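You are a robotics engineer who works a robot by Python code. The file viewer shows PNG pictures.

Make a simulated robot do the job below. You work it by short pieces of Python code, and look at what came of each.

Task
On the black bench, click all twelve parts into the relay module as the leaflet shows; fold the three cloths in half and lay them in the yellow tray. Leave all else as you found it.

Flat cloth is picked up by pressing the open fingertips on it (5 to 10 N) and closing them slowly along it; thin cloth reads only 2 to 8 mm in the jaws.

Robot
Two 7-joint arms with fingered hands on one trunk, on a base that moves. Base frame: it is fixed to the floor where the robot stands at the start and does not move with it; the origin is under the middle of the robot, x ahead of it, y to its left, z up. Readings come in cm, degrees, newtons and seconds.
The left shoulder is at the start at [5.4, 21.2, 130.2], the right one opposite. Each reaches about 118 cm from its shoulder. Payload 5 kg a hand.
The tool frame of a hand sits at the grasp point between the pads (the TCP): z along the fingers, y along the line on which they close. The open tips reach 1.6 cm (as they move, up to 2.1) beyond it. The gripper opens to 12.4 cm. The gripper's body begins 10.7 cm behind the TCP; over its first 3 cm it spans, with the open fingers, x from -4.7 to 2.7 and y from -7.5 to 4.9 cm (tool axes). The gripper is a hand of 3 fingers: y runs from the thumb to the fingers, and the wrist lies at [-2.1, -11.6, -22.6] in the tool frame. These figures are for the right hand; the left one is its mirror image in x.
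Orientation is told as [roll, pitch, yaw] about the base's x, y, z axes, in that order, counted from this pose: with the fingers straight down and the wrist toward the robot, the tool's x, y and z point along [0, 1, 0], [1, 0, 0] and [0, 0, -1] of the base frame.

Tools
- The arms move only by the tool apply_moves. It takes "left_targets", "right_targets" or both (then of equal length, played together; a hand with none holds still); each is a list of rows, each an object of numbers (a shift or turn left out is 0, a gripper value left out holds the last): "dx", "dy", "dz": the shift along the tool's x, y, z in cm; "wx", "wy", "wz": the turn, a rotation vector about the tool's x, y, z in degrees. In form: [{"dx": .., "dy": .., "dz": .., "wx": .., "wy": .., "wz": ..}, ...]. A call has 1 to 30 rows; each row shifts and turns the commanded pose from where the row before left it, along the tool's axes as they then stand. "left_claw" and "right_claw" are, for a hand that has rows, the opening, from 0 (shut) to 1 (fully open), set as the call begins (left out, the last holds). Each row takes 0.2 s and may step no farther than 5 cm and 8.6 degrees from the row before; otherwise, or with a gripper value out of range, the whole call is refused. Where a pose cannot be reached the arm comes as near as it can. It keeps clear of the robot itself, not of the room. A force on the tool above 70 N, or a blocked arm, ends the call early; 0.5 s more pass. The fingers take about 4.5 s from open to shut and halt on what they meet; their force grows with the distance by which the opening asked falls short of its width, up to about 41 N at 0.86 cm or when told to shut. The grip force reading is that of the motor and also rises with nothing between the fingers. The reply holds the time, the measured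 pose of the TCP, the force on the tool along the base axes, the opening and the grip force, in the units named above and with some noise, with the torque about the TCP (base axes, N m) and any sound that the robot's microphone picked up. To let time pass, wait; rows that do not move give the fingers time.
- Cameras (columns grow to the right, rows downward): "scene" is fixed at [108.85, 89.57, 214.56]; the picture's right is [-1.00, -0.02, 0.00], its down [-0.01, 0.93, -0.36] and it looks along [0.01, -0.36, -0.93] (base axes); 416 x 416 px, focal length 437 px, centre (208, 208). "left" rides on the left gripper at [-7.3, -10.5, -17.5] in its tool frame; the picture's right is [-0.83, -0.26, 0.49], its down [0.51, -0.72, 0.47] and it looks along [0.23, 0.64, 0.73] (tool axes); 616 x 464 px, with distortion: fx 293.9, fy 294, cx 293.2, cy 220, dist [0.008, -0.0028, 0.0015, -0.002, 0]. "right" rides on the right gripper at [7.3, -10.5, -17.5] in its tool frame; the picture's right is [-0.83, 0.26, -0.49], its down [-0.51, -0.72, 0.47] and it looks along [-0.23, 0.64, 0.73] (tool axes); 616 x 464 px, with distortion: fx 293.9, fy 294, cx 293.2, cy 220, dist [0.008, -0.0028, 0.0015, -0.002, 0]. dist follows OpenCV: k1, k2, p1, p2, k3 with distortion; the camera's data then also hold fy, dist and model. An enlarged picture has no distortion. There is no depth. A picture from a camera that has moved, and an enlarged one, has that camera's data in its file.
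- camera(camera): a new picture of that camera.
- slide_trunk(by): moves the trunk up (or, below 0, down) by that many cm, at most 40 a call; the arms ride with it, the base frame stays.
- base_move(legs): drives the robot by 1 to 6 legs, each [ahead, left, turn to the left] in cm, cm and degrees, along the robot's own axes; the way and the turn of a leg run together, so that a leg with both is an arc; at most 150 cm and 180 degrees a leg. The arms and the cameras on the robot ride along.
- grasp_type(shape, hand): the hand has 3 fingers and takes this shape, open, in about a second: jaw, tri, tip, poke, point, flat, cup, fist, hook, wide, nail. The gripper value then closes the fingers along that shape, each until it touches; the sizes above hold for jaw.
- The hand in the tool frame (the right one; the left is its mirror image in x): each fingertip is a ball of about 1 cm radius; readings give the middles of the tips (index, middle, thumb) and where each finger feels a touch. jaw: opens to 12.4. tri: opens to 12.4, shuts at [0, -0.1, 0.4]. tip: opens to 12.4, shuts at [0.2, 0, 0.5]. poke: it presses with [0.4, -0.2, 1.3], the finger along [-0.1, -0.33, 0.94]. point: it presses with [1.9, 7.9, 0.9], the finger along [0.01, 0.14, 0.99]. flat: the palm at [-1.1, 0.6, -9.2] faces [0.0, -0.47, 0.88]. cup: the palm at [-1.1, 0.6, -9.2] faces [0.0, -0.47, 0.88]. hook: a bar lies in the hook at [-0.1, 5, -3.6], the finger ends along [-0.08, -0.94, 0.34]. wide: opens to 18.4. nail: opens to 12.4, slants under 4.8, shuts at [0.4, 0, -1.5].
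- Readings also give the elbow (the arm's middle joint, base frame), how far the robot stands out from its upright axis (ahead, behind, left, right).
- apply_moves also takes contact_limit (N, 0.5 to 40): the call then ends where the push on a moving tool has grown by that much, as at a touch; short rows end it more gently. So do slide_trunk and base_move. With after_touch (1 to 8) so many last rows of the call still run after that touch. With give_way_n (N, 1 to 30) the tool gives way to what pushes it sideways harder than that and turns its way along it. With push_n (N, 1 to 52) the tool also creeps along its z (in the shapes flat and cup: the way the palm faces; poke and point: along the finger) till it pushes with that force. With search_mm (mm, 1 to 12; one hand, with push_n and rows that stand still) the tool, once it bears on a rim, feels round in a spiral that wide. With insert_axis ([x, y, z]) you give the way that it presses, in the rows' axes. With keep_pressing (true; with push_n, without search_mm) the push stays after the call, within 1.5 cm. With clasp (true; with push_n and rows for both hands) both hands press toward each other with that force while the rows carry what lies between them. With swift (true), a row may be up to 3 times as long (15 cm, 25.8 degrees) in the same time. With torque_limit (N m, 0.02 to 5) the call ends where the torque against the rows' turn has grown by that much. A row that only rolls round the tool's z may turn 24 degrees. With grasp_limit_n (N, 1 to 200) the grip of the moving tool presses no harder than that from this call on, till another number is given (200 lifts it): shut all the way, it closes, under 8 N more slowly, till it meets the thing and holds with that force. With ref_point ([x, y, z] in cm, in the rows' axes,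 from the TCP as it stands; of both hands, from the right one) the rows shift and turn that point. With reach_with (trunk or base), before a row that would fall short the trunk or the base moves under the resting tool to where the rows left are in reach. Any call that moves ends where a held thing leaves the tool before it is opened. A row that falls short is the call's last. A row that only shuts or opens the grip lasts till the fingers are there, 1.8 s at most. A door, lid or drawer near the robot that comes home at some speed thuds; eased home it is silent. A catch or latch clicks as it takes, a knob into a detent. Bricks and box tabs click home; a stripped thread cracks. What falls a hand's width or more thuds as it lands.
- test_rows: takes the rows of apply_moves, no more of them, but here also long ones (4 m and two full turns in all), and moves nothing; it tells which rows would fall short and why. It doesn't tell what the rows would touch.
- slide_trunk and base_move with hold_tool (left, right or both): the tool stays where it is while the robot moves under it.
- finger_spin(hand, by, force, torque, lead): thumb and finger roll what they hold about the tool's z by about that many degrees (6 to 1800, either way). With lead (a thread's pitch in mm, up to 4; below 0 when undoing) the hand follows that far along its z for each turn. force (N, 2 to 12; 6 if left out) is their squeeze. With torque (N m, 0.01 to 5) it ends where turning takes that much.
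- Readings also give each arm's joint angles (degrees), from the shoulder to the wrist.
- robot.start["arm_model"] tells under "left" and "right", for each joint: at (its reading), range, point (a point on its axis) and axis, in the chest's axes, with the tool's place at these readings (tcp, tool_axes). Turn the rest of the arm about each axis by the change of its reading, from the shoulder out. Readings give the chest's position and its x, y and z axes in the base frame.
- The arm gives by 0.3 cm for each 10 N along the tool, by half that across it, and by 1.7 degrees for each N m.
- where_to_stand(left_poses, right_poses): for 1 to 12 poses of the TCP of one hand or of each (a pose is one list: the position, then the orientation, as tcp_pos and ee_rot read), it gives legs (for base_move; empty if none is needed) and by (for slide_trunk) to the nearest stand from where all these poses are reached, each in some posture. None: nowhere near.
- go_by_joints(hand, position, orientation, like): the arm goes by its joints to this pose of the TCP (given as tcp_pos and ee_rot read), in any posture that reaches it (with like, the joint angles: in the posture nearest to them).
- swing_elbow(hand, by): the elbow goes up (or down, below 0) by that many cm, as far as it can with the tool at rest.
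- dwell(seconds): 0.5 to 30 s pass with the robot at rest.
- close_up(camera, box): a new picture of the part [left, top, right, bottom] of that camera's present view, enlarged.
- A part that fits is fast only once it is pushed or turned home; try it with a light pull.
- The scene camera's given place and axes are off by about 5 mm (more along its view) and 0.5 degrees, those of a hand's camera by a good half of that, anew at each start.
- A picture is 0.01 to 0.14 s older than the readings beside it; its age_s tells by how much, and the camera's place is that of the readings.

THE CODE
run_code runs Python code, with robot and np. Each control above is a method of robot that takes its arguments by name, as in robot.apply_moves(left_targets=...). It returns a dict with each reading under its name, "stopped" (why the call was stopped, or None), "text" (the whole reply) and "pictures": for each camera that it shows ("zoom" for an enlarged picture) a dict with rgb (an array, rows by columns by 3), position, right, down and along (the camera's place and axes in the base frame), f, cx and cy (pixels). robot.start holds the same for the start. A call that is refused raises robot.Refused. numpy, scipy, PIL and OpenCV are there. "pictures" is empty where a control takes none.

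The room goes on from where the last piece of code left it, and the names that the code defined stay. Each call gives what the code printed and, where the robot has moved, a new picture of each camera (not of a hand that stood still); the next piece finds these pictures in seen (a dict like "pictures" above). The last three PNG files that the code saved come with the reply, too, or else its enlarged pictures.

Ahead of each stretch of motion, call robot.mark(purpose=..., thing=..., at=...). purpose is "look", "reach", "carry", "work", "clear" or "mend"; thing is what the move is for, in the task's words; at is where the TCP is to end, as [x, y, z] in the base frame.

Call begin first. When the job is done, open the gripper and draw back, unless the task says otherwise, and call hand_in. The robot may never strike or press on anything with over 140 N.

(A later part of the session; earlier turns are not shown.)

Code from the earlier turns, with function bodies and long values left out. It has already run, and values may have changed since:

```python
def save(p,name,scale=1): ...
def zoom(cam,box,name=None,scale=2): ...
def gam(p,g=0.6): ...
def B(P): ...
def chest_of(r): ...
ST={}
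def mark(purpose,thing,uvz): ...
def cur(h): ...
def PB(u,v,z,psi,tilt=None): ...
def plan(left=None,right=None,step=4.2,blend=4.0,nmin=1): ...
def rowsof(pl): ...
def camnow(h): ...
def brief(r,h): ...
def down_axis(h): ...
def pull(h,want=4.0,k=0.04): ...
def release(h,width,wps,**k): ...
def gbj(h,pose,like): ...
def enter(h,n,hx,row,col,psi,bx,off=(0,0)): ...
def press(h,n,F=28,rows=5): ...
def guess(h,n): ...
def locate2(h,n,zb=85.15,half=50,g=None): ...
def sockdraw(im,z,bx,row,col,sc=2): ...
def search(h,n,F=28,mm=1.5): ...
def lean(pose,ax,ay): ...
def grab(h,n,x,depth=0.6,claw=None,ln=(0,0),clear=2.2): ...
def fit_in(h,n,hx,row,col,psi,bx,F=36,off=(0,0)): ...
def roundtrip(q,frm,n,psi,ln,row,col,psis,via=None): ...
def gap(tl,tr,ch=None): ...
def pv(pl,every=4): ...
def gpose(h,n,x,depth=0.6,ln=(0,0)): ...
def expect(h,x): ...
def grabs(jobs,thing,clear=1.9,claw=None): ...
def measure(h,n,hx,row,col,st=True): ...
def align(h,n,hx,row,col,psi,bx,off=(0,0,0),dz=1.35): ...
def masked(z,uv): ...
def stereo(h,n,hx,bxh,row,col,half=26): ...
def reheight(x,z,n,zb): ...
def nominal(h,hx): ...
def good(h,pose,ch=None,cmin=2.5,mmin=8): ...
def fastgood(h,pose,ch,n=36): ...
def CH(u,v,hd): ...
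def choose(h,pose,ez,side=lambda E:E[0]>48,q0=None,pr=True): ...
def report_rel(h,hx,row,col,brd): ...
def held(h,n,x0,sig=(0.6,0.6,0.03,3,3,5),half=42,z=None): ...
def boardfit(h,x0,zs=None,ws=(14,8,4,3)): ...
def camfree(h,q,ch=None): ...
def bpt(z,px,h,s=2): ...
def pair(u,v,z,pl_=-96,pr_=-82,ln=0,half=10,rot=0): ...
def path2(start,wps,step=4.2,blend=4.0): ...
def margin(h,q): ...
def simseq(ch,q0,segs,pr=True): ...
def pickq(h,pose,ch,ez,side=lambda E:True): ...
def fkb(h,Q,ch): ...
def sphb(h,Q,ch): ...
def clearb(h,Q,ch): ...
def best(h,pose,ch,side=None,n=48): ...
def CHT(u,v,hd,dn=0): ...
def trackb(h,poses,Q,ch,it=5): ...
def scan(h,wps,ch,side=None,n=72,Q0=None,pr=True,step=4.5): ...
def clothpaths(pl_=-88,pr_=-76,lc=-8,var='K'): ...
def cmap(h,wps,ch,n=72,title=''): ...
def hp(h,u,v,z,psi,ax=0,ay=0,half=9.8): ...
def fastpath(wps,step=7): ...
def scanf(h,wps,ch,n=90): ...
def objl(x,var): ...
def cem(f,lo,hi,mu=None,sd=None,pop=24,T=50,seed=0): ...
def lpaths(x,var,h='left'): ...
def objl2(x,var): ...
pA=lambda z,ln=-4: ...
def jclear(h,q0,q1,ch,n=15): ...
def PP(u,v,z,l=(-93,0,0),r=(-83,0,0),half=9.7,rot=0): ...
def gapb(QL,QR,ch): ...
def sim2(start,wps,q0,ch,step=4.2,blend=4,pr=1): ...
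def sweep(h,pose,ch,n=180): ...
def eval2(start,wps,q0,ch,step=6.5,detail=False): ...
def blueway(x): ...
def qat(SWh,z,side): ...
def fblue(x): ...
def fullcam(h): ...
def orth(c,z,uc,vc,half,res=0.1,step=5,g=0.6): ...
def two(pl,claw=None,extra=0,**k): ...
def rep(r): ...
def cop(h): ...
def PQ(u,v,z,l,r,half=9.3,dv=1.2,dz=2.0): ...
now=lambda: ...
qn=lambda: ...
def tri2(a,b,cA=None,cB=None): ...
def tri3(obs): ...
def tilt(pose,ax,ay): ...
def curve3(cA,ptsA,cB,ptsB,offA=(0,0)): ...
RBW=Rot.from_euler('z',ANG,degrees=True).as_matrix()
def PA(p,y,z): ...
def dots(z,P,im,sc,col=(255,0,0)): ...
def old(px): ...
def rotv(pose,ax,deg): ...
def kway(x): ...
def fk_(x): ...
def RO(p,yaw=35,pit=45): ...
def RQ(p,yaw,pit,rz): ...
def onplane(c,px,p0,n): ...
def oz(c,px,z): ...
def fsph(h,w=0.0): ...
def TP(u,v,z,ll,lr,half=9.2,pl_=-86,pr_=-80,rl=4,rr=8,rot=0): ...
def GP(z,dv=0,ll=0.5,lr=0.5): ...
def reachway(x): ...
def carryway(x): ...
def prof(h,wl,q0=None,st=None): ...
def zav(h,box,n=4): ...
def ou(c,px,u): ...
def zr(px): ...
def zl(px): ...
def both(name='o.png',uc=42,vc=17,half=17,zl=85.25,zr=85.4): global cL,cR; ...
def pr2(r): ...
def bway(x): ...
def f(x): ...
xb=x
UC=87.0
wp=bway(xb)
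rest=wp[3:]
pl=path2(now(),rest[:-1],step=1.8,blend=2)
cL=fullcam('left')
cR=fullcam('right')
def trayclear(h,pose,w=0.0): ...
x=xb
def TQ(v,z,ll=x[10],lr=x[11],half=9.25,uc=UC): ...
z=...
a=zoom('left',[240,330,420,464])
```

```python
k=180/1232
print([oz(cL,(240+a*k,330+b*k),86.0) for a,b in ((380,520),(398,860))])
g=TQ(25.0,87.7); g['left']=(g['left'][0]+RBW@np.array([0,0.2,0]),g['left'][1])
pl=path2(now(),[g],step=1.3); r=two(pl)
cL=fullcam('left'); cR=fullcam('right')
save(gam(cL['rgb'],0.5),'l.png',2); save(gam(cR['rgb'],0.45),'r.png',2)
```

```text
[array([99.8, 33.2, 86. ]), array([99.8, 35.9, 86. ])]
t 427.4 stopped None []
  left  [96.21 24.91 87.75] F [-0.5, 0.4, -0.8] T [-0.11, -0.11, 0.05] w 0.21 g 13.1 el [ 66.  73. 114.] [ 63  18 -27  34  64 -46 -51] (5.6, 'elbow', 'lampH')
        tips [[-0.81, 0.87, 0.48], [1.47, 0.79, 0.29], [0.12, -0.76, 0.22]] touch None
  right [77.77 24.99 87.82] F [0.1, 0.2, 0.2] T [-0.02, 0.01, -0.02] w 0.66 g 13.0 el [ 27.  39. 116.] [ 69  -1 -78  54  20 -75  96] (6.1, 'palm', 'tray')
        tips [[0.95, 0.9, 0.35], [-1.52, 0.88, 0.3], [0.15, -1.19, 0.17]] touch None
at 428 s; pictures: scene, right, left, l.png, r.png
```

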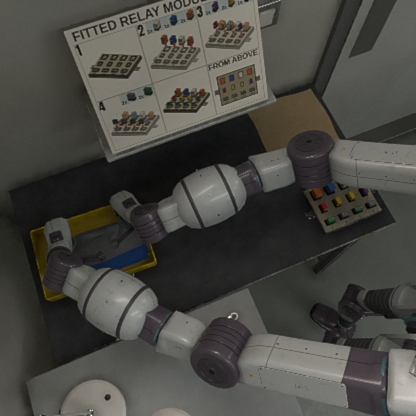

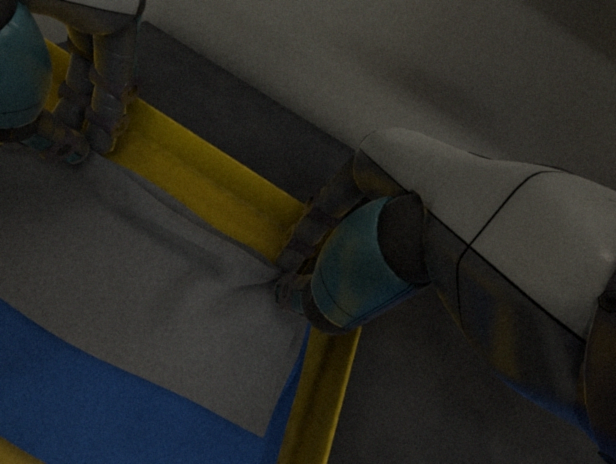

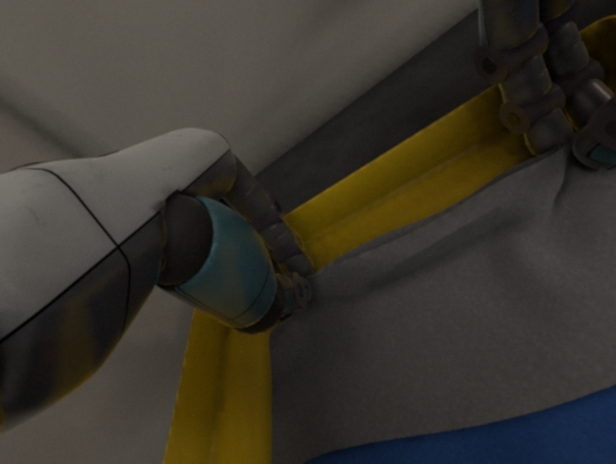

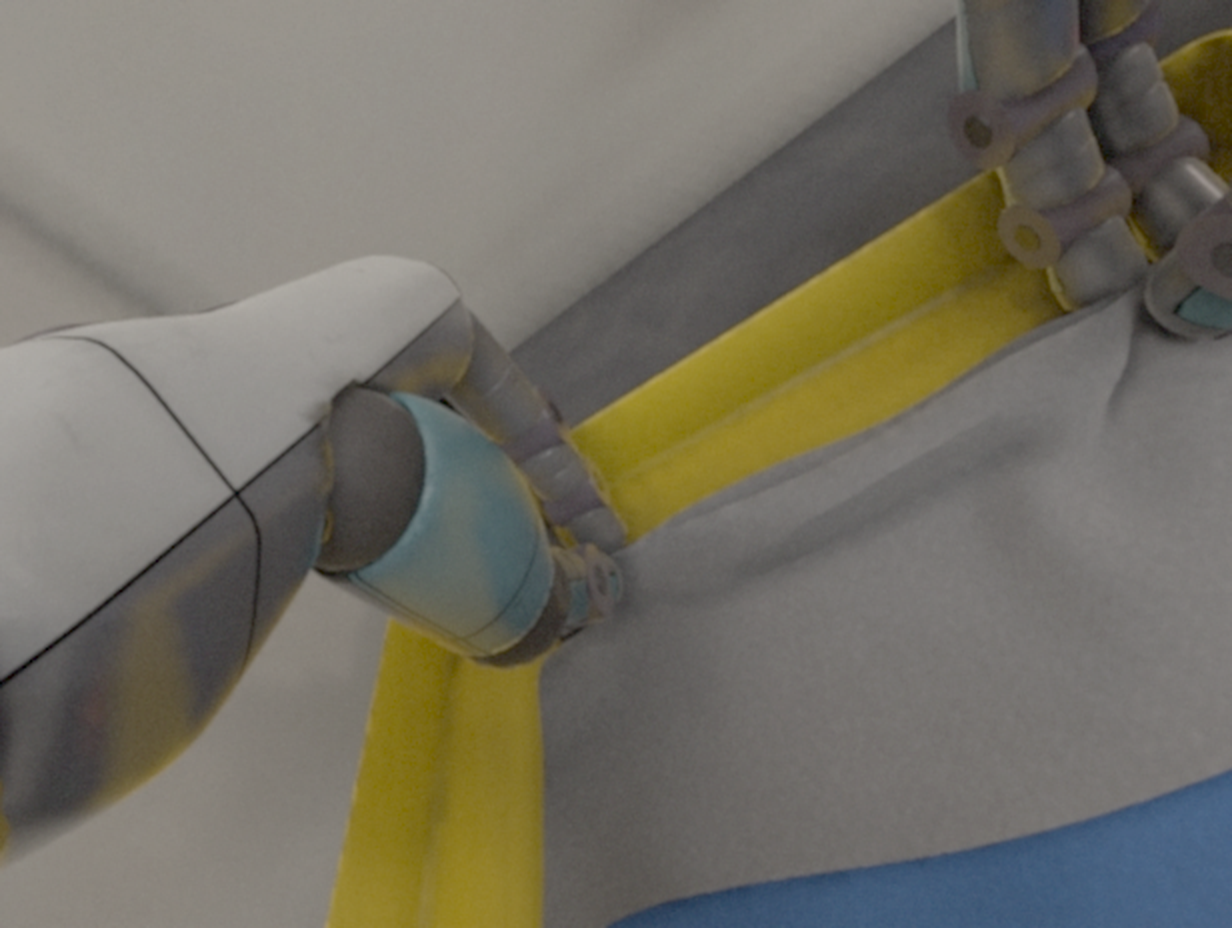

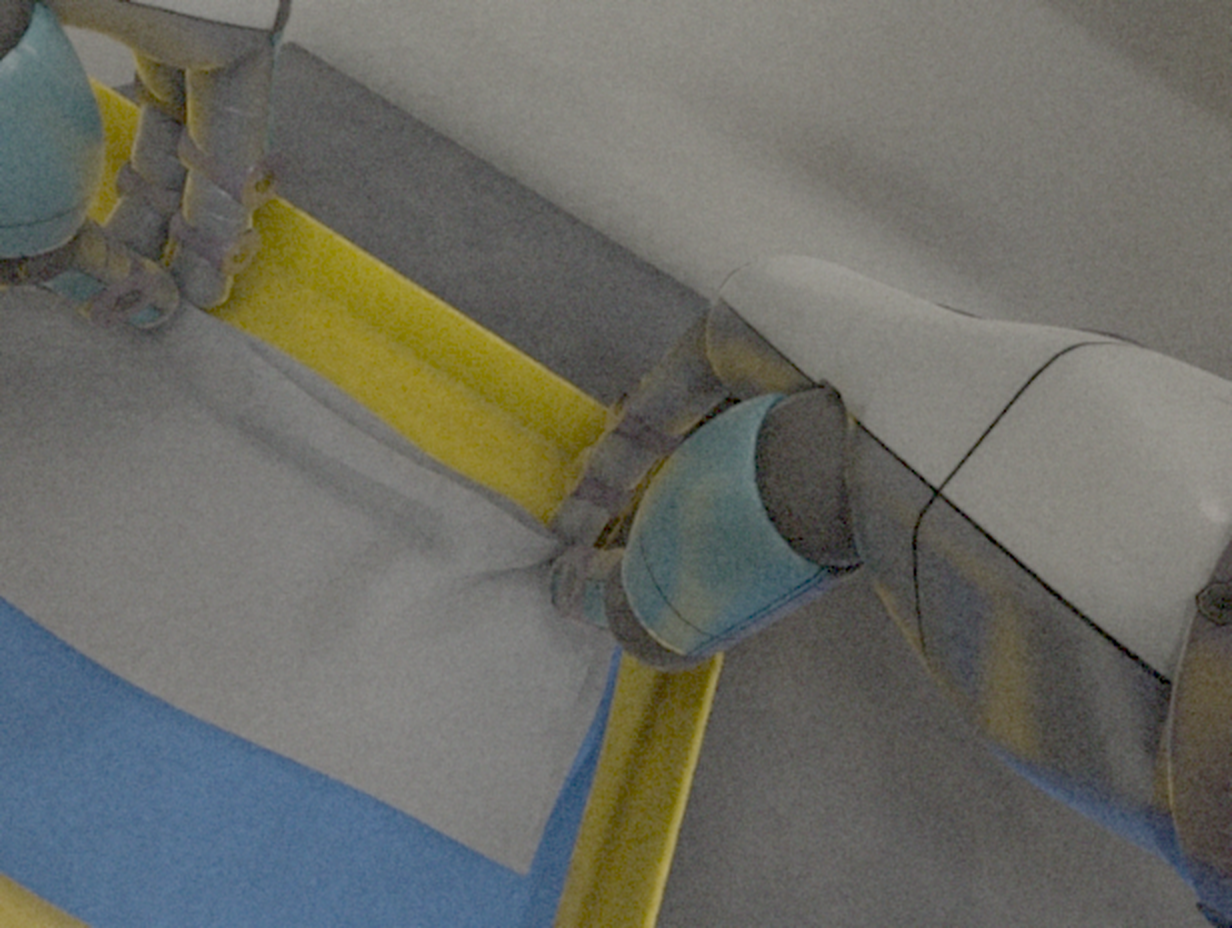

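```python
e1=TQ(25.0,89.5); e2=TQ(28.5,94.5,ll=-6,lr=-5); e2['right']=tilt(PB(73,29,96,-82),-6,6)
q=sim2(now(),[e1,e2],qn(),chest_of(ST),step=2,blend=1.5)
pl=path2(now(),[e1,e2],step=2,blend=1.5); rows=rowsof(pl)
for h in ('left','right'): rows[h+'_targets']=[{},{}]+rows[h+'_targets']; rows[h+'_claw']=1.7/12.4
mark('clear','grey cloth',(96.2,28.2,94.5))
r=robot.apply_moves(**rows); rep(r)
cL=fullcam('left'); cR=fullcam('right')
a=orth(cL,86.1,89,30,17,res=0.05,g=0.5); b=orth(cR,86.2,89,30,17,res=0.05,g=0.45); save(np.concatenate([np.array(a),np.array(b)],1),'o.png')
z=zoom('scene',[20,180,170,310]); save(orth(z,86.3,89,30,18,res=0.04,g=0.5),'s.png')
a=zoom('left',[230,250,515,464]); save(gam(a,0.45),'l.png',2)
```

```text
left  clear 3.8 ('elbow', 'lampH') @7/8 marg 32 j4 @0 q4 34..48 end [ 62  24 -30  48  58 -56 -37] [ 69  77 115]
  right clear 6.7 ('palm', 'tray') @0/8 marg 22 j2 @0 q4 55..75 end [ 71   6 -78  75  20 -91  97] [ 23  35 117]
  gap (np.float64(2.4), 'cam', 'cam', 0)
t 430.7 stopped None []
  left  [96.31 28.15 94.49] F [-0.6, 0.3, -1.0] T [-0.12, -0.12, 0.05] w 1.74 g 0.0 el [ 69.  77. 115.] [ 62  24 -30  48  58 -56 -38] (1.7, 'elbow', 'lampH')
        tips [[-0.85, 1.75, 0.45], [1.48, 1.79, 0.55], [-0.02, -1.93, 0.44]] touch None
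  right [72.96 28.97 96.05] F [0.2, -0.4, -0.4] T [0.03, -0.02, 0.01] w 1.74 g 0.1 el [ 23.  35. 118.] [ 72   6 -78  75  20 -90  97] (6.9, 'fore', 'shelf')
        tips [[0.76, 1.84, 0.48], [-1.67, 1.83, 0.49], [0.08, -1.88, 0.26]] touch None
at 431 s; pictures: scene, right, left, o.png, s.png, l.png
```

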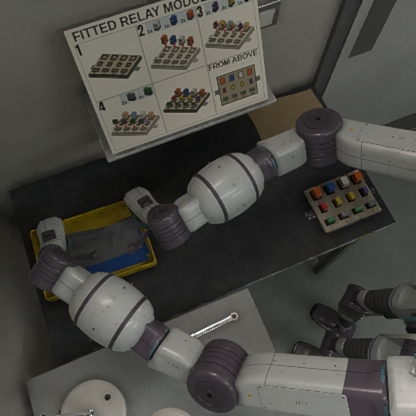

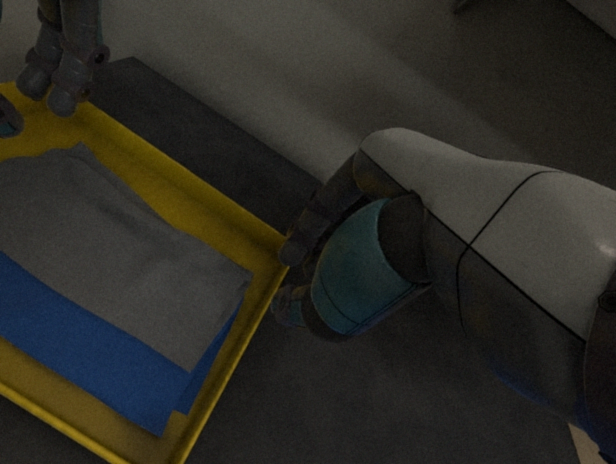

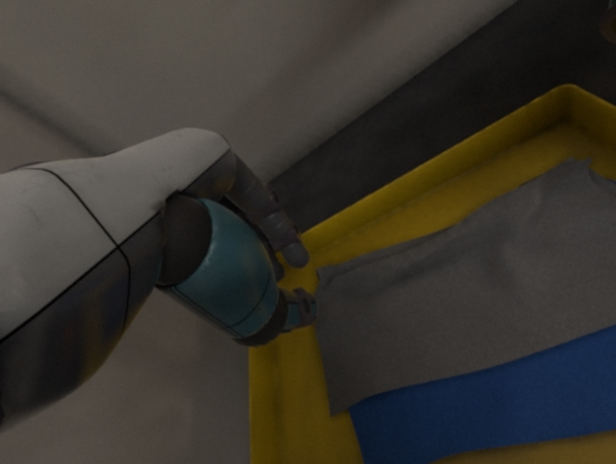

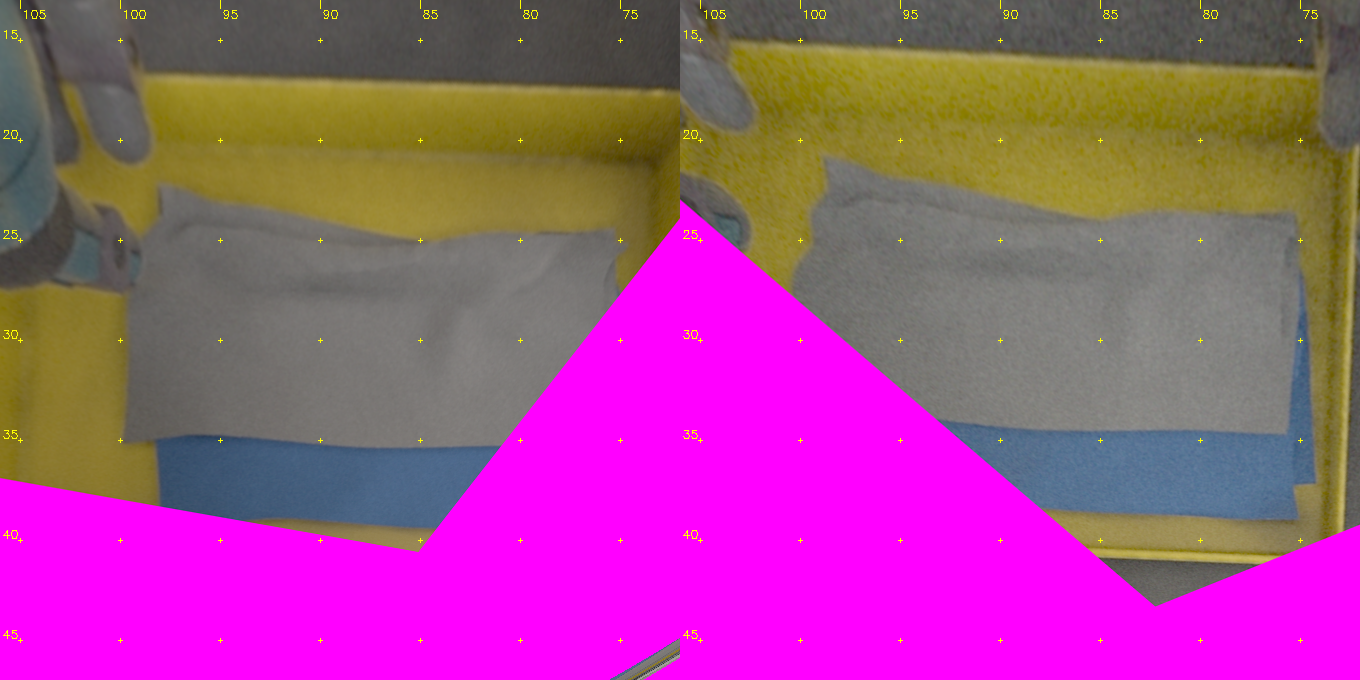

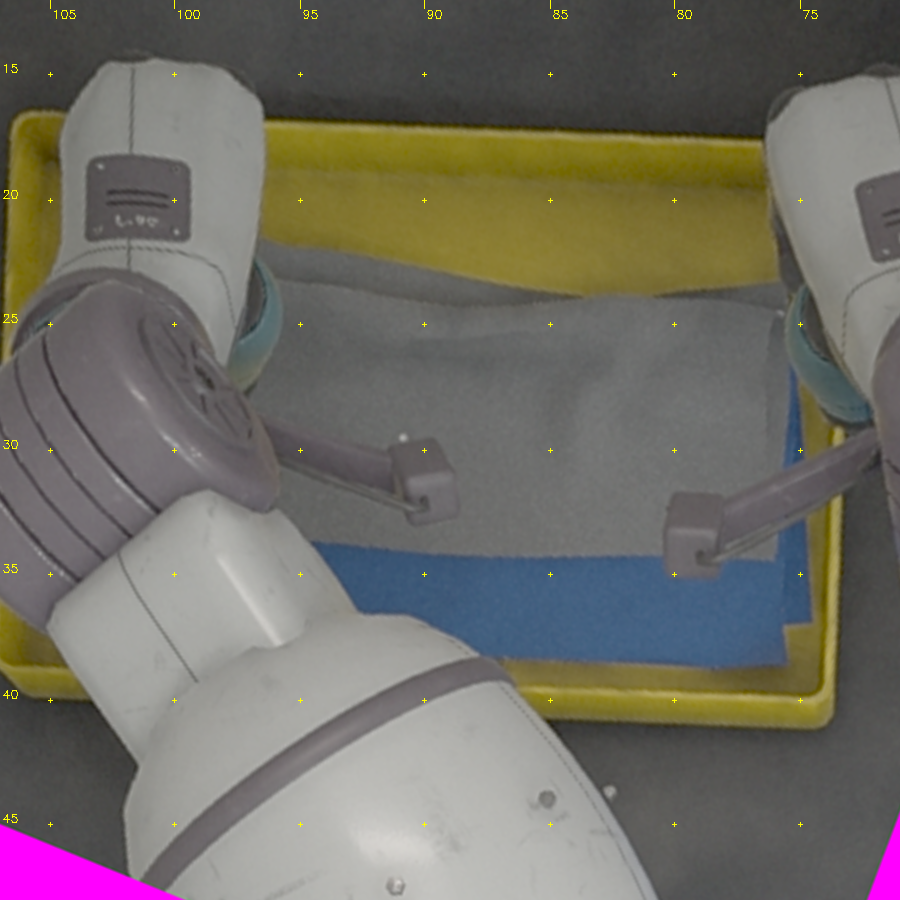

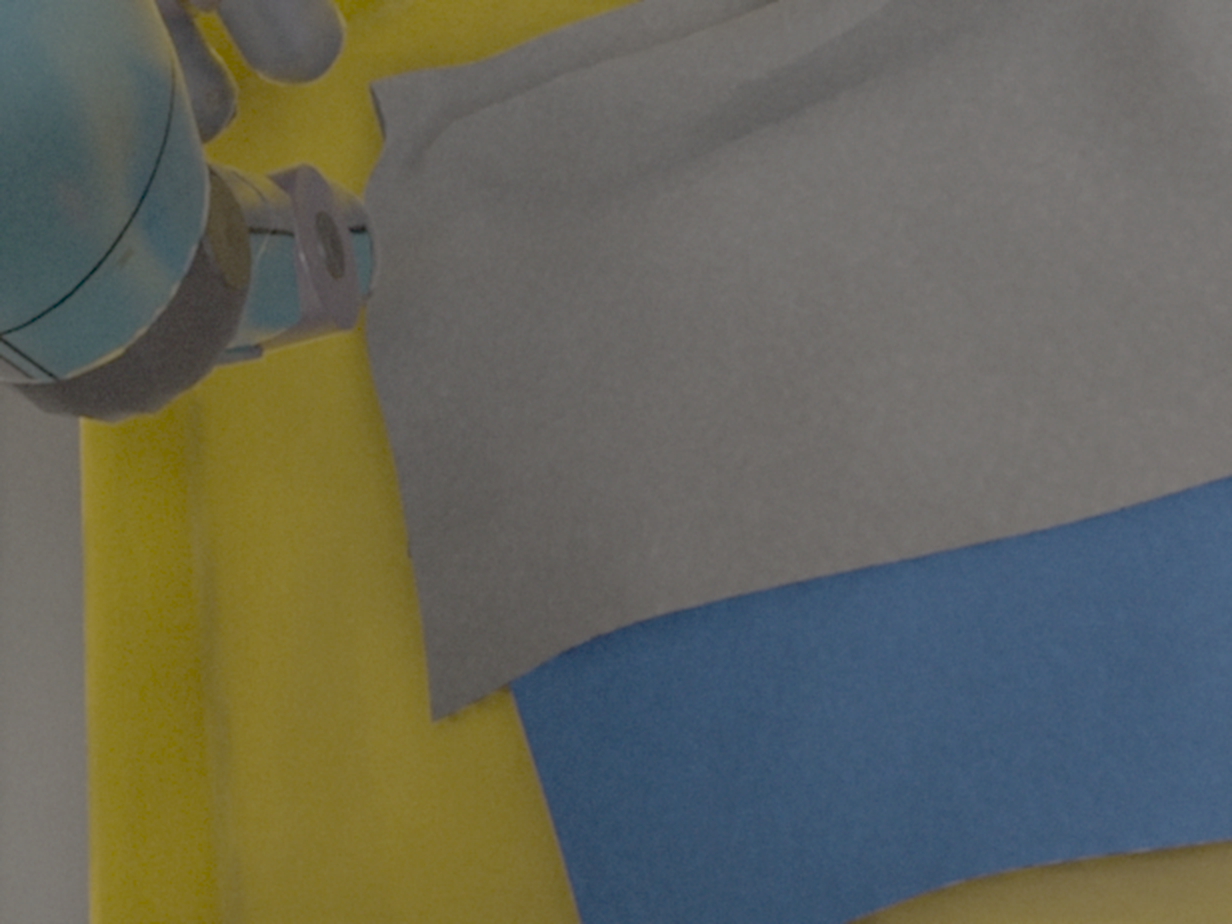

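```python
z=zoom('left',[300,350,380,420]); save(gam(z,0.45),'l.png',2)
k=285/1232
print([oz(cL,(230+a*k,250+b*k),85.8) for a,b in ((409,557),(432,720),(372,83))])
z=zoom('right',[150,250,270,450]); save(gam(z,0.42),'r.png',2)
```

```text
[array([99.9, 32.4, 85.8]), array([100.1,  35.1,  85.8]), array([98.2, 22.1, 85.8])]
at 431 s; pictures: l.png, r.png
```

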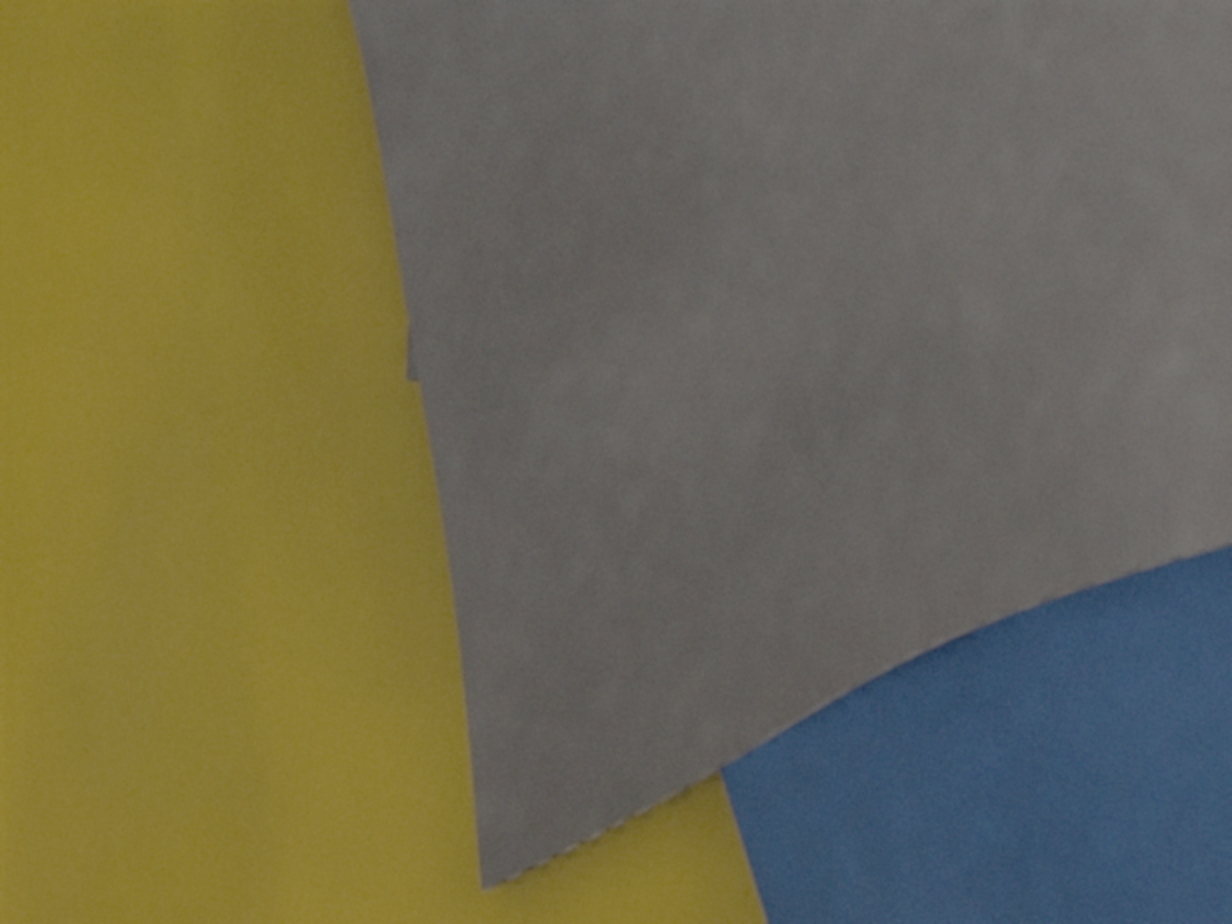

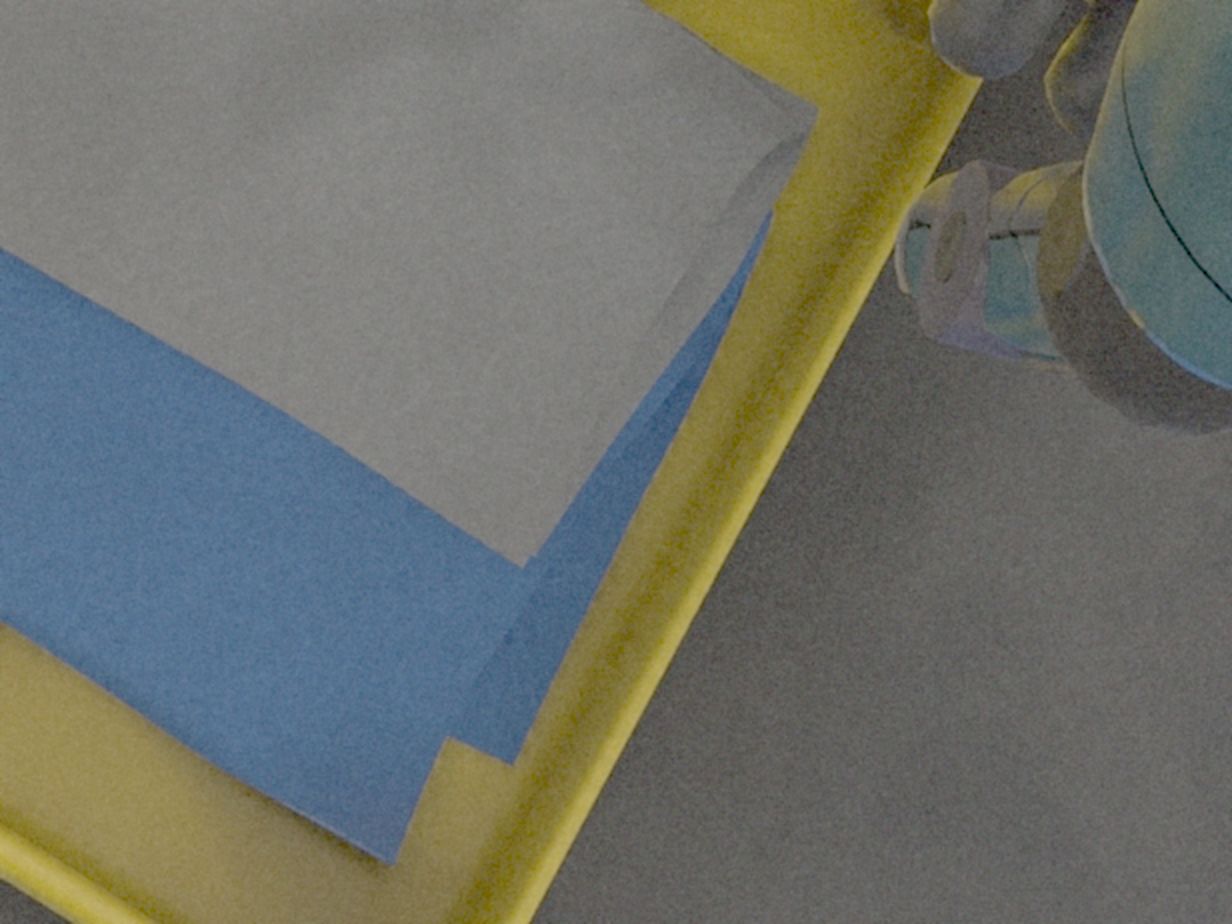

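```python
ch=chest_of(ST)
def LS(v,z,l=-22): return tilt(PB(97.3,v,z,-86),l,2)
wl=[LS(26.0,89.5,-18),LS(25.2,87.2),LS(22.7,87.0)]
for w_ in wl: print(trayclear('left',w_,1.2))
prof('left',wl)
print(robot.test_rows(**rowsof(plan(left=wl,step=3)))['text'][:60])
```

```text
(3.96, 2.2)
(2.55, -0.19)
(0.15, -0.39)
[97 28 93] [ 61  23 -28  46  61 -53 -42] 4.6 ('elbow', 'lampH') [ 68  77 114]
[97 26 90] [ 60  21 -24  39  68 -48 -53] 6.3 ('elbow', 'lampH') [ 67  76 113]
[97 24 87] [ 63  17 -18  27  78 -44 -70] 5.0 ('palm', 'tray') [ 66  73 114]
[97 23 87] [ 70  13 -15  10  82 -42 -83] 4.7 ('palm', 'tray') [ 66  68 120]
every row is in reach
left fingertips at the last pose, as n
at 431 s; pictures: scene
```

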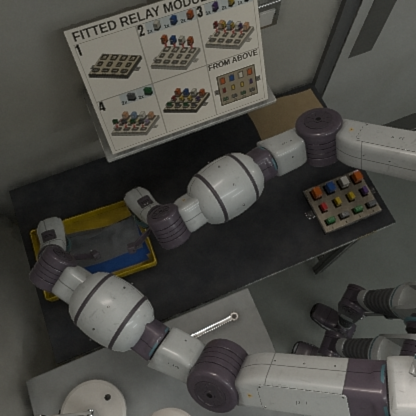

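```python
def LS(v,z,l=-22,ro_=9): return tilt(PB(97.2,v,z,-86),l,ro_)
wl=[LS(26.0,89.5,-18,7),LS(25.3,87.6),LS(22.9,87.1)]
for w_ in wl:
    T=B(w_[0]+np.array([[-0.93,1.55,0.54],[1.61,1.48,0.53],[0.03,-1.66,0.34]])@w_[1].T); print(trayclear('left',w_,1.2),np.round(T,1).tolist())
prof('left',wl)
```

```text
(3.92, 2.23) [[96.4, 24.3, 89.4], [98.9, 24.5, 89.6], [97.2, 27.5, 88.7]]
(2.72, 0.26) [[96.4, 23.6, 87.5], [98.9, 23.8, 87.9], [97.3, 26.7, 86.7]]
(0.29, -0.24) [[96.4, 21.2, 87.0], [98.9, 21.4, 87.4], [97.3, 24.3, 86.2]]
[97 28 93] [ 61  24 -28  47  60 -52 -41] 4.6 ('elbow', 'lampH') [ 68  77 114]
[97 26 90] [ 58  22 -25  44  65 -46 -51] 6.5 ('elbow', 'lampH') [ 67  77 112]
[97 25 88] [ 58  19 -21  37  73 -40 -66] 5.3 ('palm', 'tray') [ 65  75 112]
[97 23 87] [ 61  16 -20  30  75 -38 -71] 4.7 ('palm', 'tray') [ 65  73 113]
at 431 s; pictures: none, as the robot has not moved
```

```python
mark('work','grey cloth',(97.2,22.9,87.5))
r=two(plan(left=[LS(26.0,89.8,-18,7),LS(25.4,88.3)],step=2.6,blend=1.5),claw=1.2)
p,R=cur('left'); d=R.T@np.array([0,0,-0.15])
r=robot.apply_moves(left_targets=[{'dx':d[0],'dy':d[1],'dz':d[2]}]*9,contact_limit=1.8); rep(r)
p,R=cur('left'); d=R.T@(RBW@np.array([0,-0.62,0]))
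r=robot.apply_moves(left_targets=[{'dx':d[0],'dy':d[1],'dz':d[2]}]*4); rep(r)
cL=fullcam('left'); save(gam(cL['rgb'],0.45),'l.png',2)
cR=fullcam('right'); save(orth(cR,86.2,89,30,17,res=0.04,g=0.45),'r.png')
```

```text
t 432.4 stopped None []
  left  [97.21 25.44 88.37] F [-0.6, 0.1, -0.5] T [-0.07, -0.1, 0.08] w 1.22 g 0.0 el [ 66.  77. 111.] [ 56  20 -21  41  72 -40 -63] (5.9, 'palm', 'tray')
        tips [[-0.78, 1.56, 0.52], [1.62, 1.69, 0.47], [0.05, -1.63, 0.34]] touch None
  right [72.94 28.99 95.99] F [0.0, 0.1, 0.1] T [-0.01, 0.02, -0.01] w 1.74 g 0.2 el [ 23.  35. 118.] [ 72   6 -78  75  20 -90  97] (7.0, 'fore', 'shelf')
        tips [[0.76, 1.84, 0.48], [-1.67, 1.83, 0.49], [0.08, -1.88, 0.26]] touch None
t 434.5 stopped stopped in row 8 (left hand): the force on the tool changed by as much as was asked; the commanded pose now lies on the row's line, as far along as the tool got []
  left  [97.08 25.44 87.59] F [-0.7, 0.2, 0.9] T [-0.08, -0.09, 0.07] w 1.06 g 0.1 el [ 65.  76. 111.] [ 56  20 -21  40  72 -40 -65] (5.1, 'palm', 'tray')
        tips [[-0.78, 1.56, 0.52], [1.62, 1.69, 0.47], [0.02, -1.57, 0.38]] touch None
  right [72.93 29.   96.02] F [0.0, 0.3, 0.3] T [-0.02, 0.0, -0.02] w 1.74 g 0.0 el [ 23.  35. 118.] [ 72   6 -78  75  20 -90  97] (7.0, 'fore', 'shelf')
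        tips [[0.76, 1.84, 0.48], [-1.67, 1.83, 0.49], [0.08, -1.88, 0.26]] touch None
t 435.8 stopped None []
  left  [97.15 22.96 87.6 ] F [-0.8, 0.4, -0.4] T [-0.12, -0.11, 0.07] w 1.26 g 0.0 el [ 65.  73. 113.] [ 61  17 -20  31  74 -39 -70] (5.3, 'palm', 'tray')
        tips [[-0.78, 1.56, 0.52], [1.62, 1.69, 0.47], [-0.06, -1.78, 0.42]] touch None
  right [72.94 29.   96.04] F [0.1, 0.1, 0.2] T [0.0, 0.0, -0.01] w 1.74 g 0.1 el [ 23.  35. 118.] [ 72   6 -78  75  20 -90  97] (7.0, 'fore', 'shelf')
        tips [[0.76, 1.84, 0.48], [-1.67, 1.83, 0.49], [0.08, -1.88, 0.26]] touch None
at 436 s; pictures: scene, left, l.png, r.png
```

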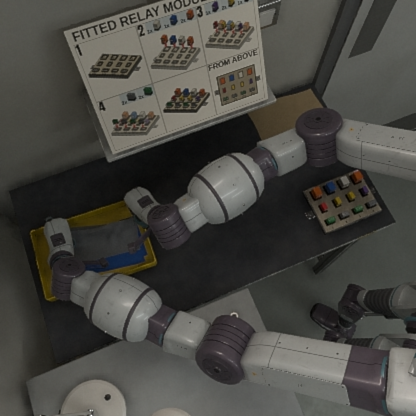

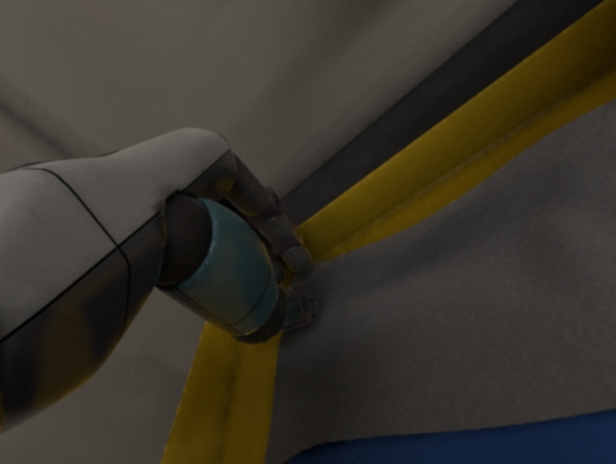

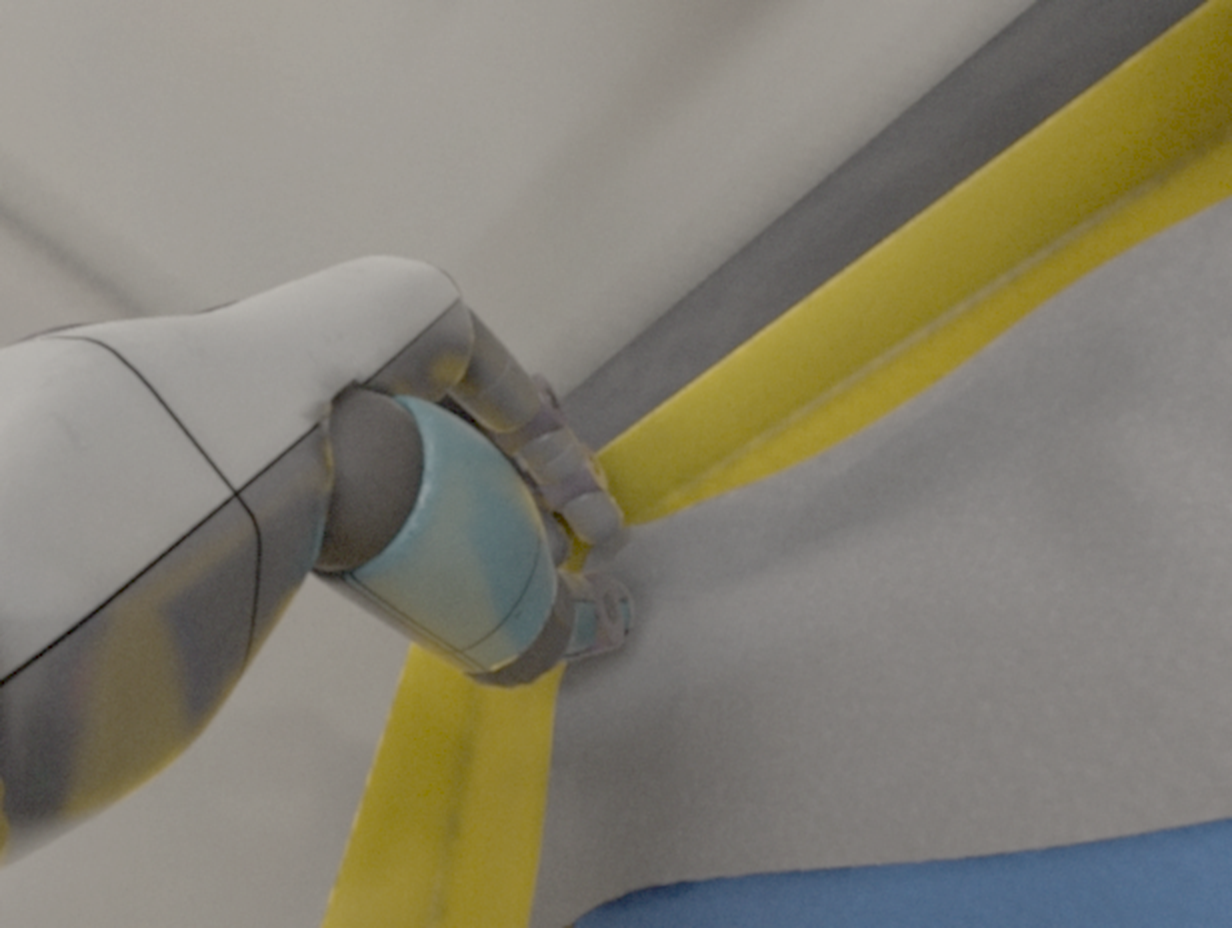

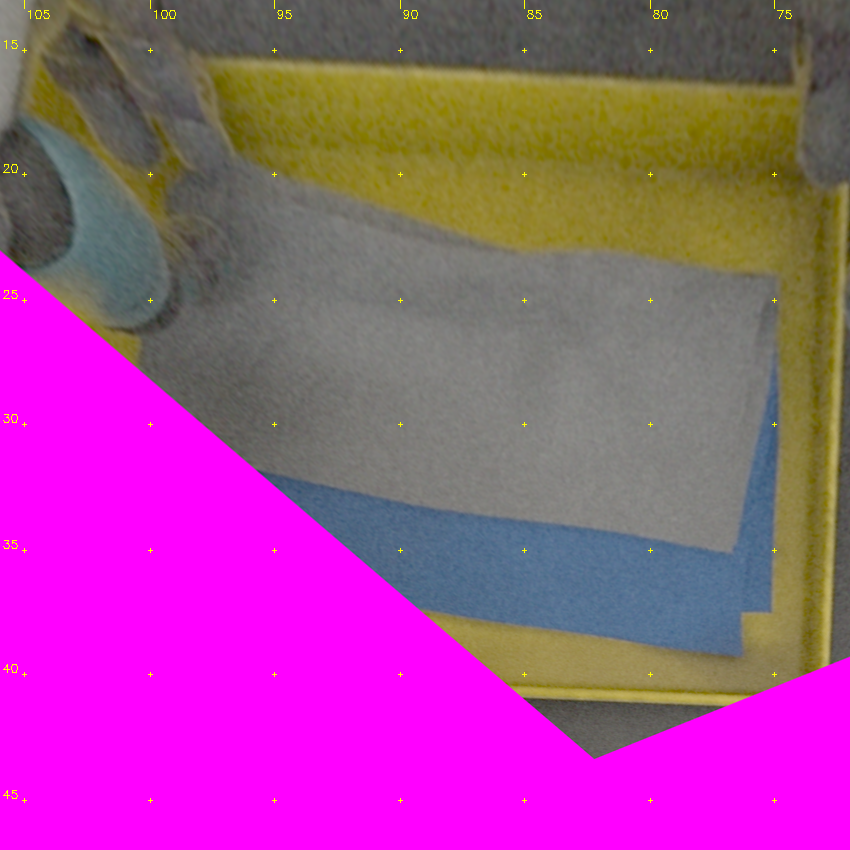

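```python
ch=chest_of(ST); st0=now(); q0=qn()
tL=(24.3,15.5); tR=(4.4,14.9)
def NP(z,dv=0,ll=-0.5,lr=-0.5,pl_=-90,pr_=-87): return {'left':lean(PB(tL[0],tL[1]+dv,z,pl_),ll,0),'right':lean(PB(tR[0],tR[1]+dv,z+0.1,pr_),lr,0)}
def reach2(x):
    R0={'left':LS(25.5,92.5,-18,7),'right':tilt(PB(68,29,96,-82),-6,5)}
    R1={'left':tilt(PB(x[0],x[1],x[2],x[3]),x[4],0),'right':tilt(PB(x[5],x[6],x[7],x[8]),x[9],x[10])}
    R2={'left':tilt(PB(x[11],x[12],x[13],x[14]),x[15],0),'right':tilt(PB(x[16],x[17],x[18],x[19]),x[20],x[21])}
    return [R0,R1,R2,NP(90,2,-1,-1,x[22],x[23]),NP(88,0,-0.5,-0.5,x[22],x[23])]
lo=np.array([70,22,94,-95,-20, 42,20,92,-90,-20,-5, 40,18,91,-98,-15, 18,16,90,-95,-15,-5, -96,-92.]); hi=np.array([82,32,100,-80,0, 56,32,98,-70,0,12, 54,30,97,-84,0, 30,28,96,-70,0,10, -88,-82.])
def f(x):
    s,q=eval2(st0,reach2(x),q0,ch); s=s.copy(); s[4]+=1
    return np.minimum(s,5).sum()*0.2+min(s.min(),5),s
x,n=cem(f,lo,hi,T=35); print(n,np.round(x,1),np.round(f(x)[1],1)); xr=x
q=sim2(st0,reach2(x),q0,ch)
qt=sim2(reach2(x)[-1],[NP(86.5,0,-.5,-.5,x[22],x[23])],q,ch)
```

```text
960 [ 70.3  25.   94.  -85.7 -17.3  55.6  28.3  95.5 -73.5 -19.8   9.9  47.5  18.6  96.9 -97.6  -4.5  24.3  17.9  95.2 -85.2  -5.1   9.4 -88.  -83.3] [4.8 5.2 5.7 9.4 6. ]
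  left  clear 4.7 ('elbow', 'counter') @9/22 marg 14 j2 @21 q4 35..91 end [ 40  -9 -53  82   8 -73  22] [ 40  68 100]
  right clear 5.9 ('fore', 'shelf') @1/22 marg 18 j4 @17 q4 77..126 end [ 56  85 -85 121  23 -58  96] [-36  36 133]
  gap (np.float64(1.8), 'cam', 'cam', 21)
  left  clear 6.1 ('wrist', 'shelf') @0/1 marg 14 j2 @0 q4 81..81 end [ 40  -9 -54  81   8 -72  22] [ 39  68 100]
  right clear 9.1 ('palm', 'bench') @0/1 marg 24 j4 @0 q4 120..120 end [ 55  84 -86 120  21 -57  97] [-36  36 132]
  gap (np.float64(1.8), 'cam', 'cam', 0)
at 436 s; pictures: none, as the robot has not moved
```

```python
HT=9.7; UC=87.3
stt=NP(86.5,0,-.5,-.5,xr[22],xr[23])
def tanway(x):
    a=TP(x[0],x[1],93,x[2],x[3],pl_=x[4],pr_=x[5],rl=0,rr=x[6],half=9.85)
    b=TP(x[7],x[8],x[9],x[10],x[11],pl_=x[12],pr_=x[13],rl=x[14],rr=x[15],half=HT)
    c=TP(52,x[16],99.5,x[17],x[18],pl_=x[19],pr_=x[20],rl=x[21],rr=x[22],half=HT)
    y=xb; o1=dict(pl_=y[6],pr_=y[7],rl=y[8],rr=y[9],half=HT)
    d=TP(68,32,100.3,y[0],y[1],pl_=y[2],pr_=y[3],rl=y[16],rr=y[17],half=HT)
    e=TP(84,38.2,100.3,y[4],y[5],rot=-1,**o1); f_=TP(UC,38.7,97.5,y[4],y[5],rot=-2,**o1)
    return [a,b,c,d,e,f_]
lo=np.array([14.3,14,-12,-12,-96,-88,-2, 22,14,97,-18,-18,-98,-88,-4,-2, 20,-18,-15,-98,-86,-4,2.]); hi=np.array([18,20,0,0,-86,-80,6, 34,26,99.5,0,0,-86,-78,4,10, 29,-2,-2,-86,-78,4,10.])
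ref=np.array([16,17,-4,-4,-90,-84,1, 28,20,98.5,-8,-8,-92,-83,0,4, 26,-8,-8,-93,-83,0,7.])
def f(x):
    s,q=eval2(stt,tanway(x),qt,ch); s=s.copy(); s[4]+=0.5
    return np.minimum(s,5).sum()*0.2+min(s.min(),5)-0.0005*((x-ref)**2).sum(),s
x,n=cem(f,lo,hi,T=45); print(n,np.round(x,1),np.round(f(x)[1],1)); xt=x
w=tanway(x); q=sim2(stt,w[:3],qt,ch); q=sim2(w[2],w[3:],q,ch)
```

```text
1272 [ 14.4  18.9  -0.1  -6.6 -86.7 -82.3   1.   31.8  21.7  97.   -0.  -11.1 -96.7 -83.   -3.3   0.6  29.   -2.4  -9.5 -96.9 -79.8  -4.    8.8] [4.5 7.7 5.4 5.8 5.5]
  left  clear 4.4 ('elbow', 'counter') @6/14 marg 14 j2 @0 q4 83..96 end [ 45  20 -29  94  48 -79  -9] [ 61  81 104]
  right clear 5.4 ('palm', 'shelf') @9/14 marg 11 j4 @4 q4 122..133 end [ 65  44 -79 124  17 -97 105] [ -7  26 119]
  gap (np.float64(1.9), 'cam', 'cam', 0)
  left  clear 4.9 ('fore', 'lampH') @8/11 marg 37 j6 @0 q4 71..94 end [ 41  30  -8  71  64 -53 -35] [ 66  90 105]
  right clear 6.2 ('fore', 'shelf') @6/11 marg 13 j6 @4 q4 74..123 end [ 72  -2 -80  74  19 -95 104] [ 28  39 118]
  gap (np.float64(3.9), 'cam', 'cam', 8)
at 436 s; pictures: none, as the robot has not moved
```

```python
wps=reach2(xr)
wps[1]['left']=tilt(PB(72,26,95.5,-85.7),-17.3,0)
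q=sim2(now(),wps,qn(),ch)
pl=path2(now(),wps); print(len(pl['left'])); print(robot.test_rows(**rowsof(pl))['text'][:80])
print(min(trayclear('left',p,6)[0] for p in pl['left'][1:]),[trayclear('left',p,min(6,1.2+0.55*i))[0] for i,p in enumerate(pl['left'][:5])])
```

```text
left  clear 4.8 ('wrist', 'shelf') @19/22 marg 14 j2 @21 q4 35..91 end [ 41  -9 -54  82   9 -73  22] [ 40  68 100]
  right clear 5.9 ('fore', 'shelf') @1/22 marg 18 j4 @17 q4 77..126 end [ 56  85 -85 121  23 -58  96] [-36  36 133]
  gap (np.float64(1.8), 'cam', 'cam', 21)
22
every row is in reach
left fingertips at the last pose, as now bent (base frame)
2.24 [1.54, 3.25, 4.76, 4.95, 5.21]
at 436 s; pictures: scene
```

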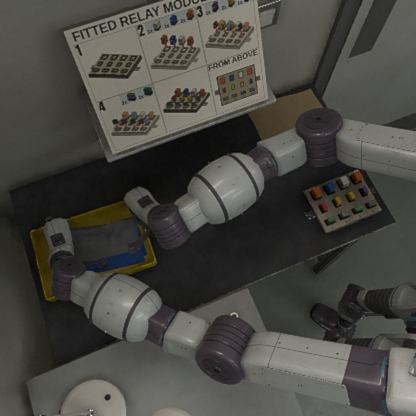

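```python
mark('reach','tan cloth',(tL[0],tL[1],86.5))
r=two(pl,claw=5.8)
both(uc=14.5,vc=16,half=17)
z=zoom('scene',[20,180,170,310]); save(orth(z,86.3,89,30,18,res=0.04,g=0.5),'s.png')
```

```text
t 440.8 stopped None []
  left  [24.32 15.55 87.93] F [-0.5, 0.2, -0.7] T [-0.07, -0.09, 0.06] w 5.54 g 0.0 el [ 49.  65. 105.] [ 53  -2 -70  82  20 -69  38] (4.6, 'wrist', 'shelf')
        tips [[-0.8, 3.97, 0.45], [1.5, 3.94, 0.54], [0.02, -3.96, 0.39]] touch None
  right [ 4.41 14.9  88.09] F [-0.2, 0.2, 0.0] T [-0.04, -0.04, 0.01] w 5.65 g 0.0 el [-36.  36. 133.] [ 54  85 -84 121  23 -58  96] (10.6, 'palm', 'bench')
        tips [[0.81, 3.85, 0.57], [-1.61, 3.93, 0.51], [-0.12, -3.88, 0.33]] touch None
at 441 s; pictures: scene, right, left, o.png, s.png
```

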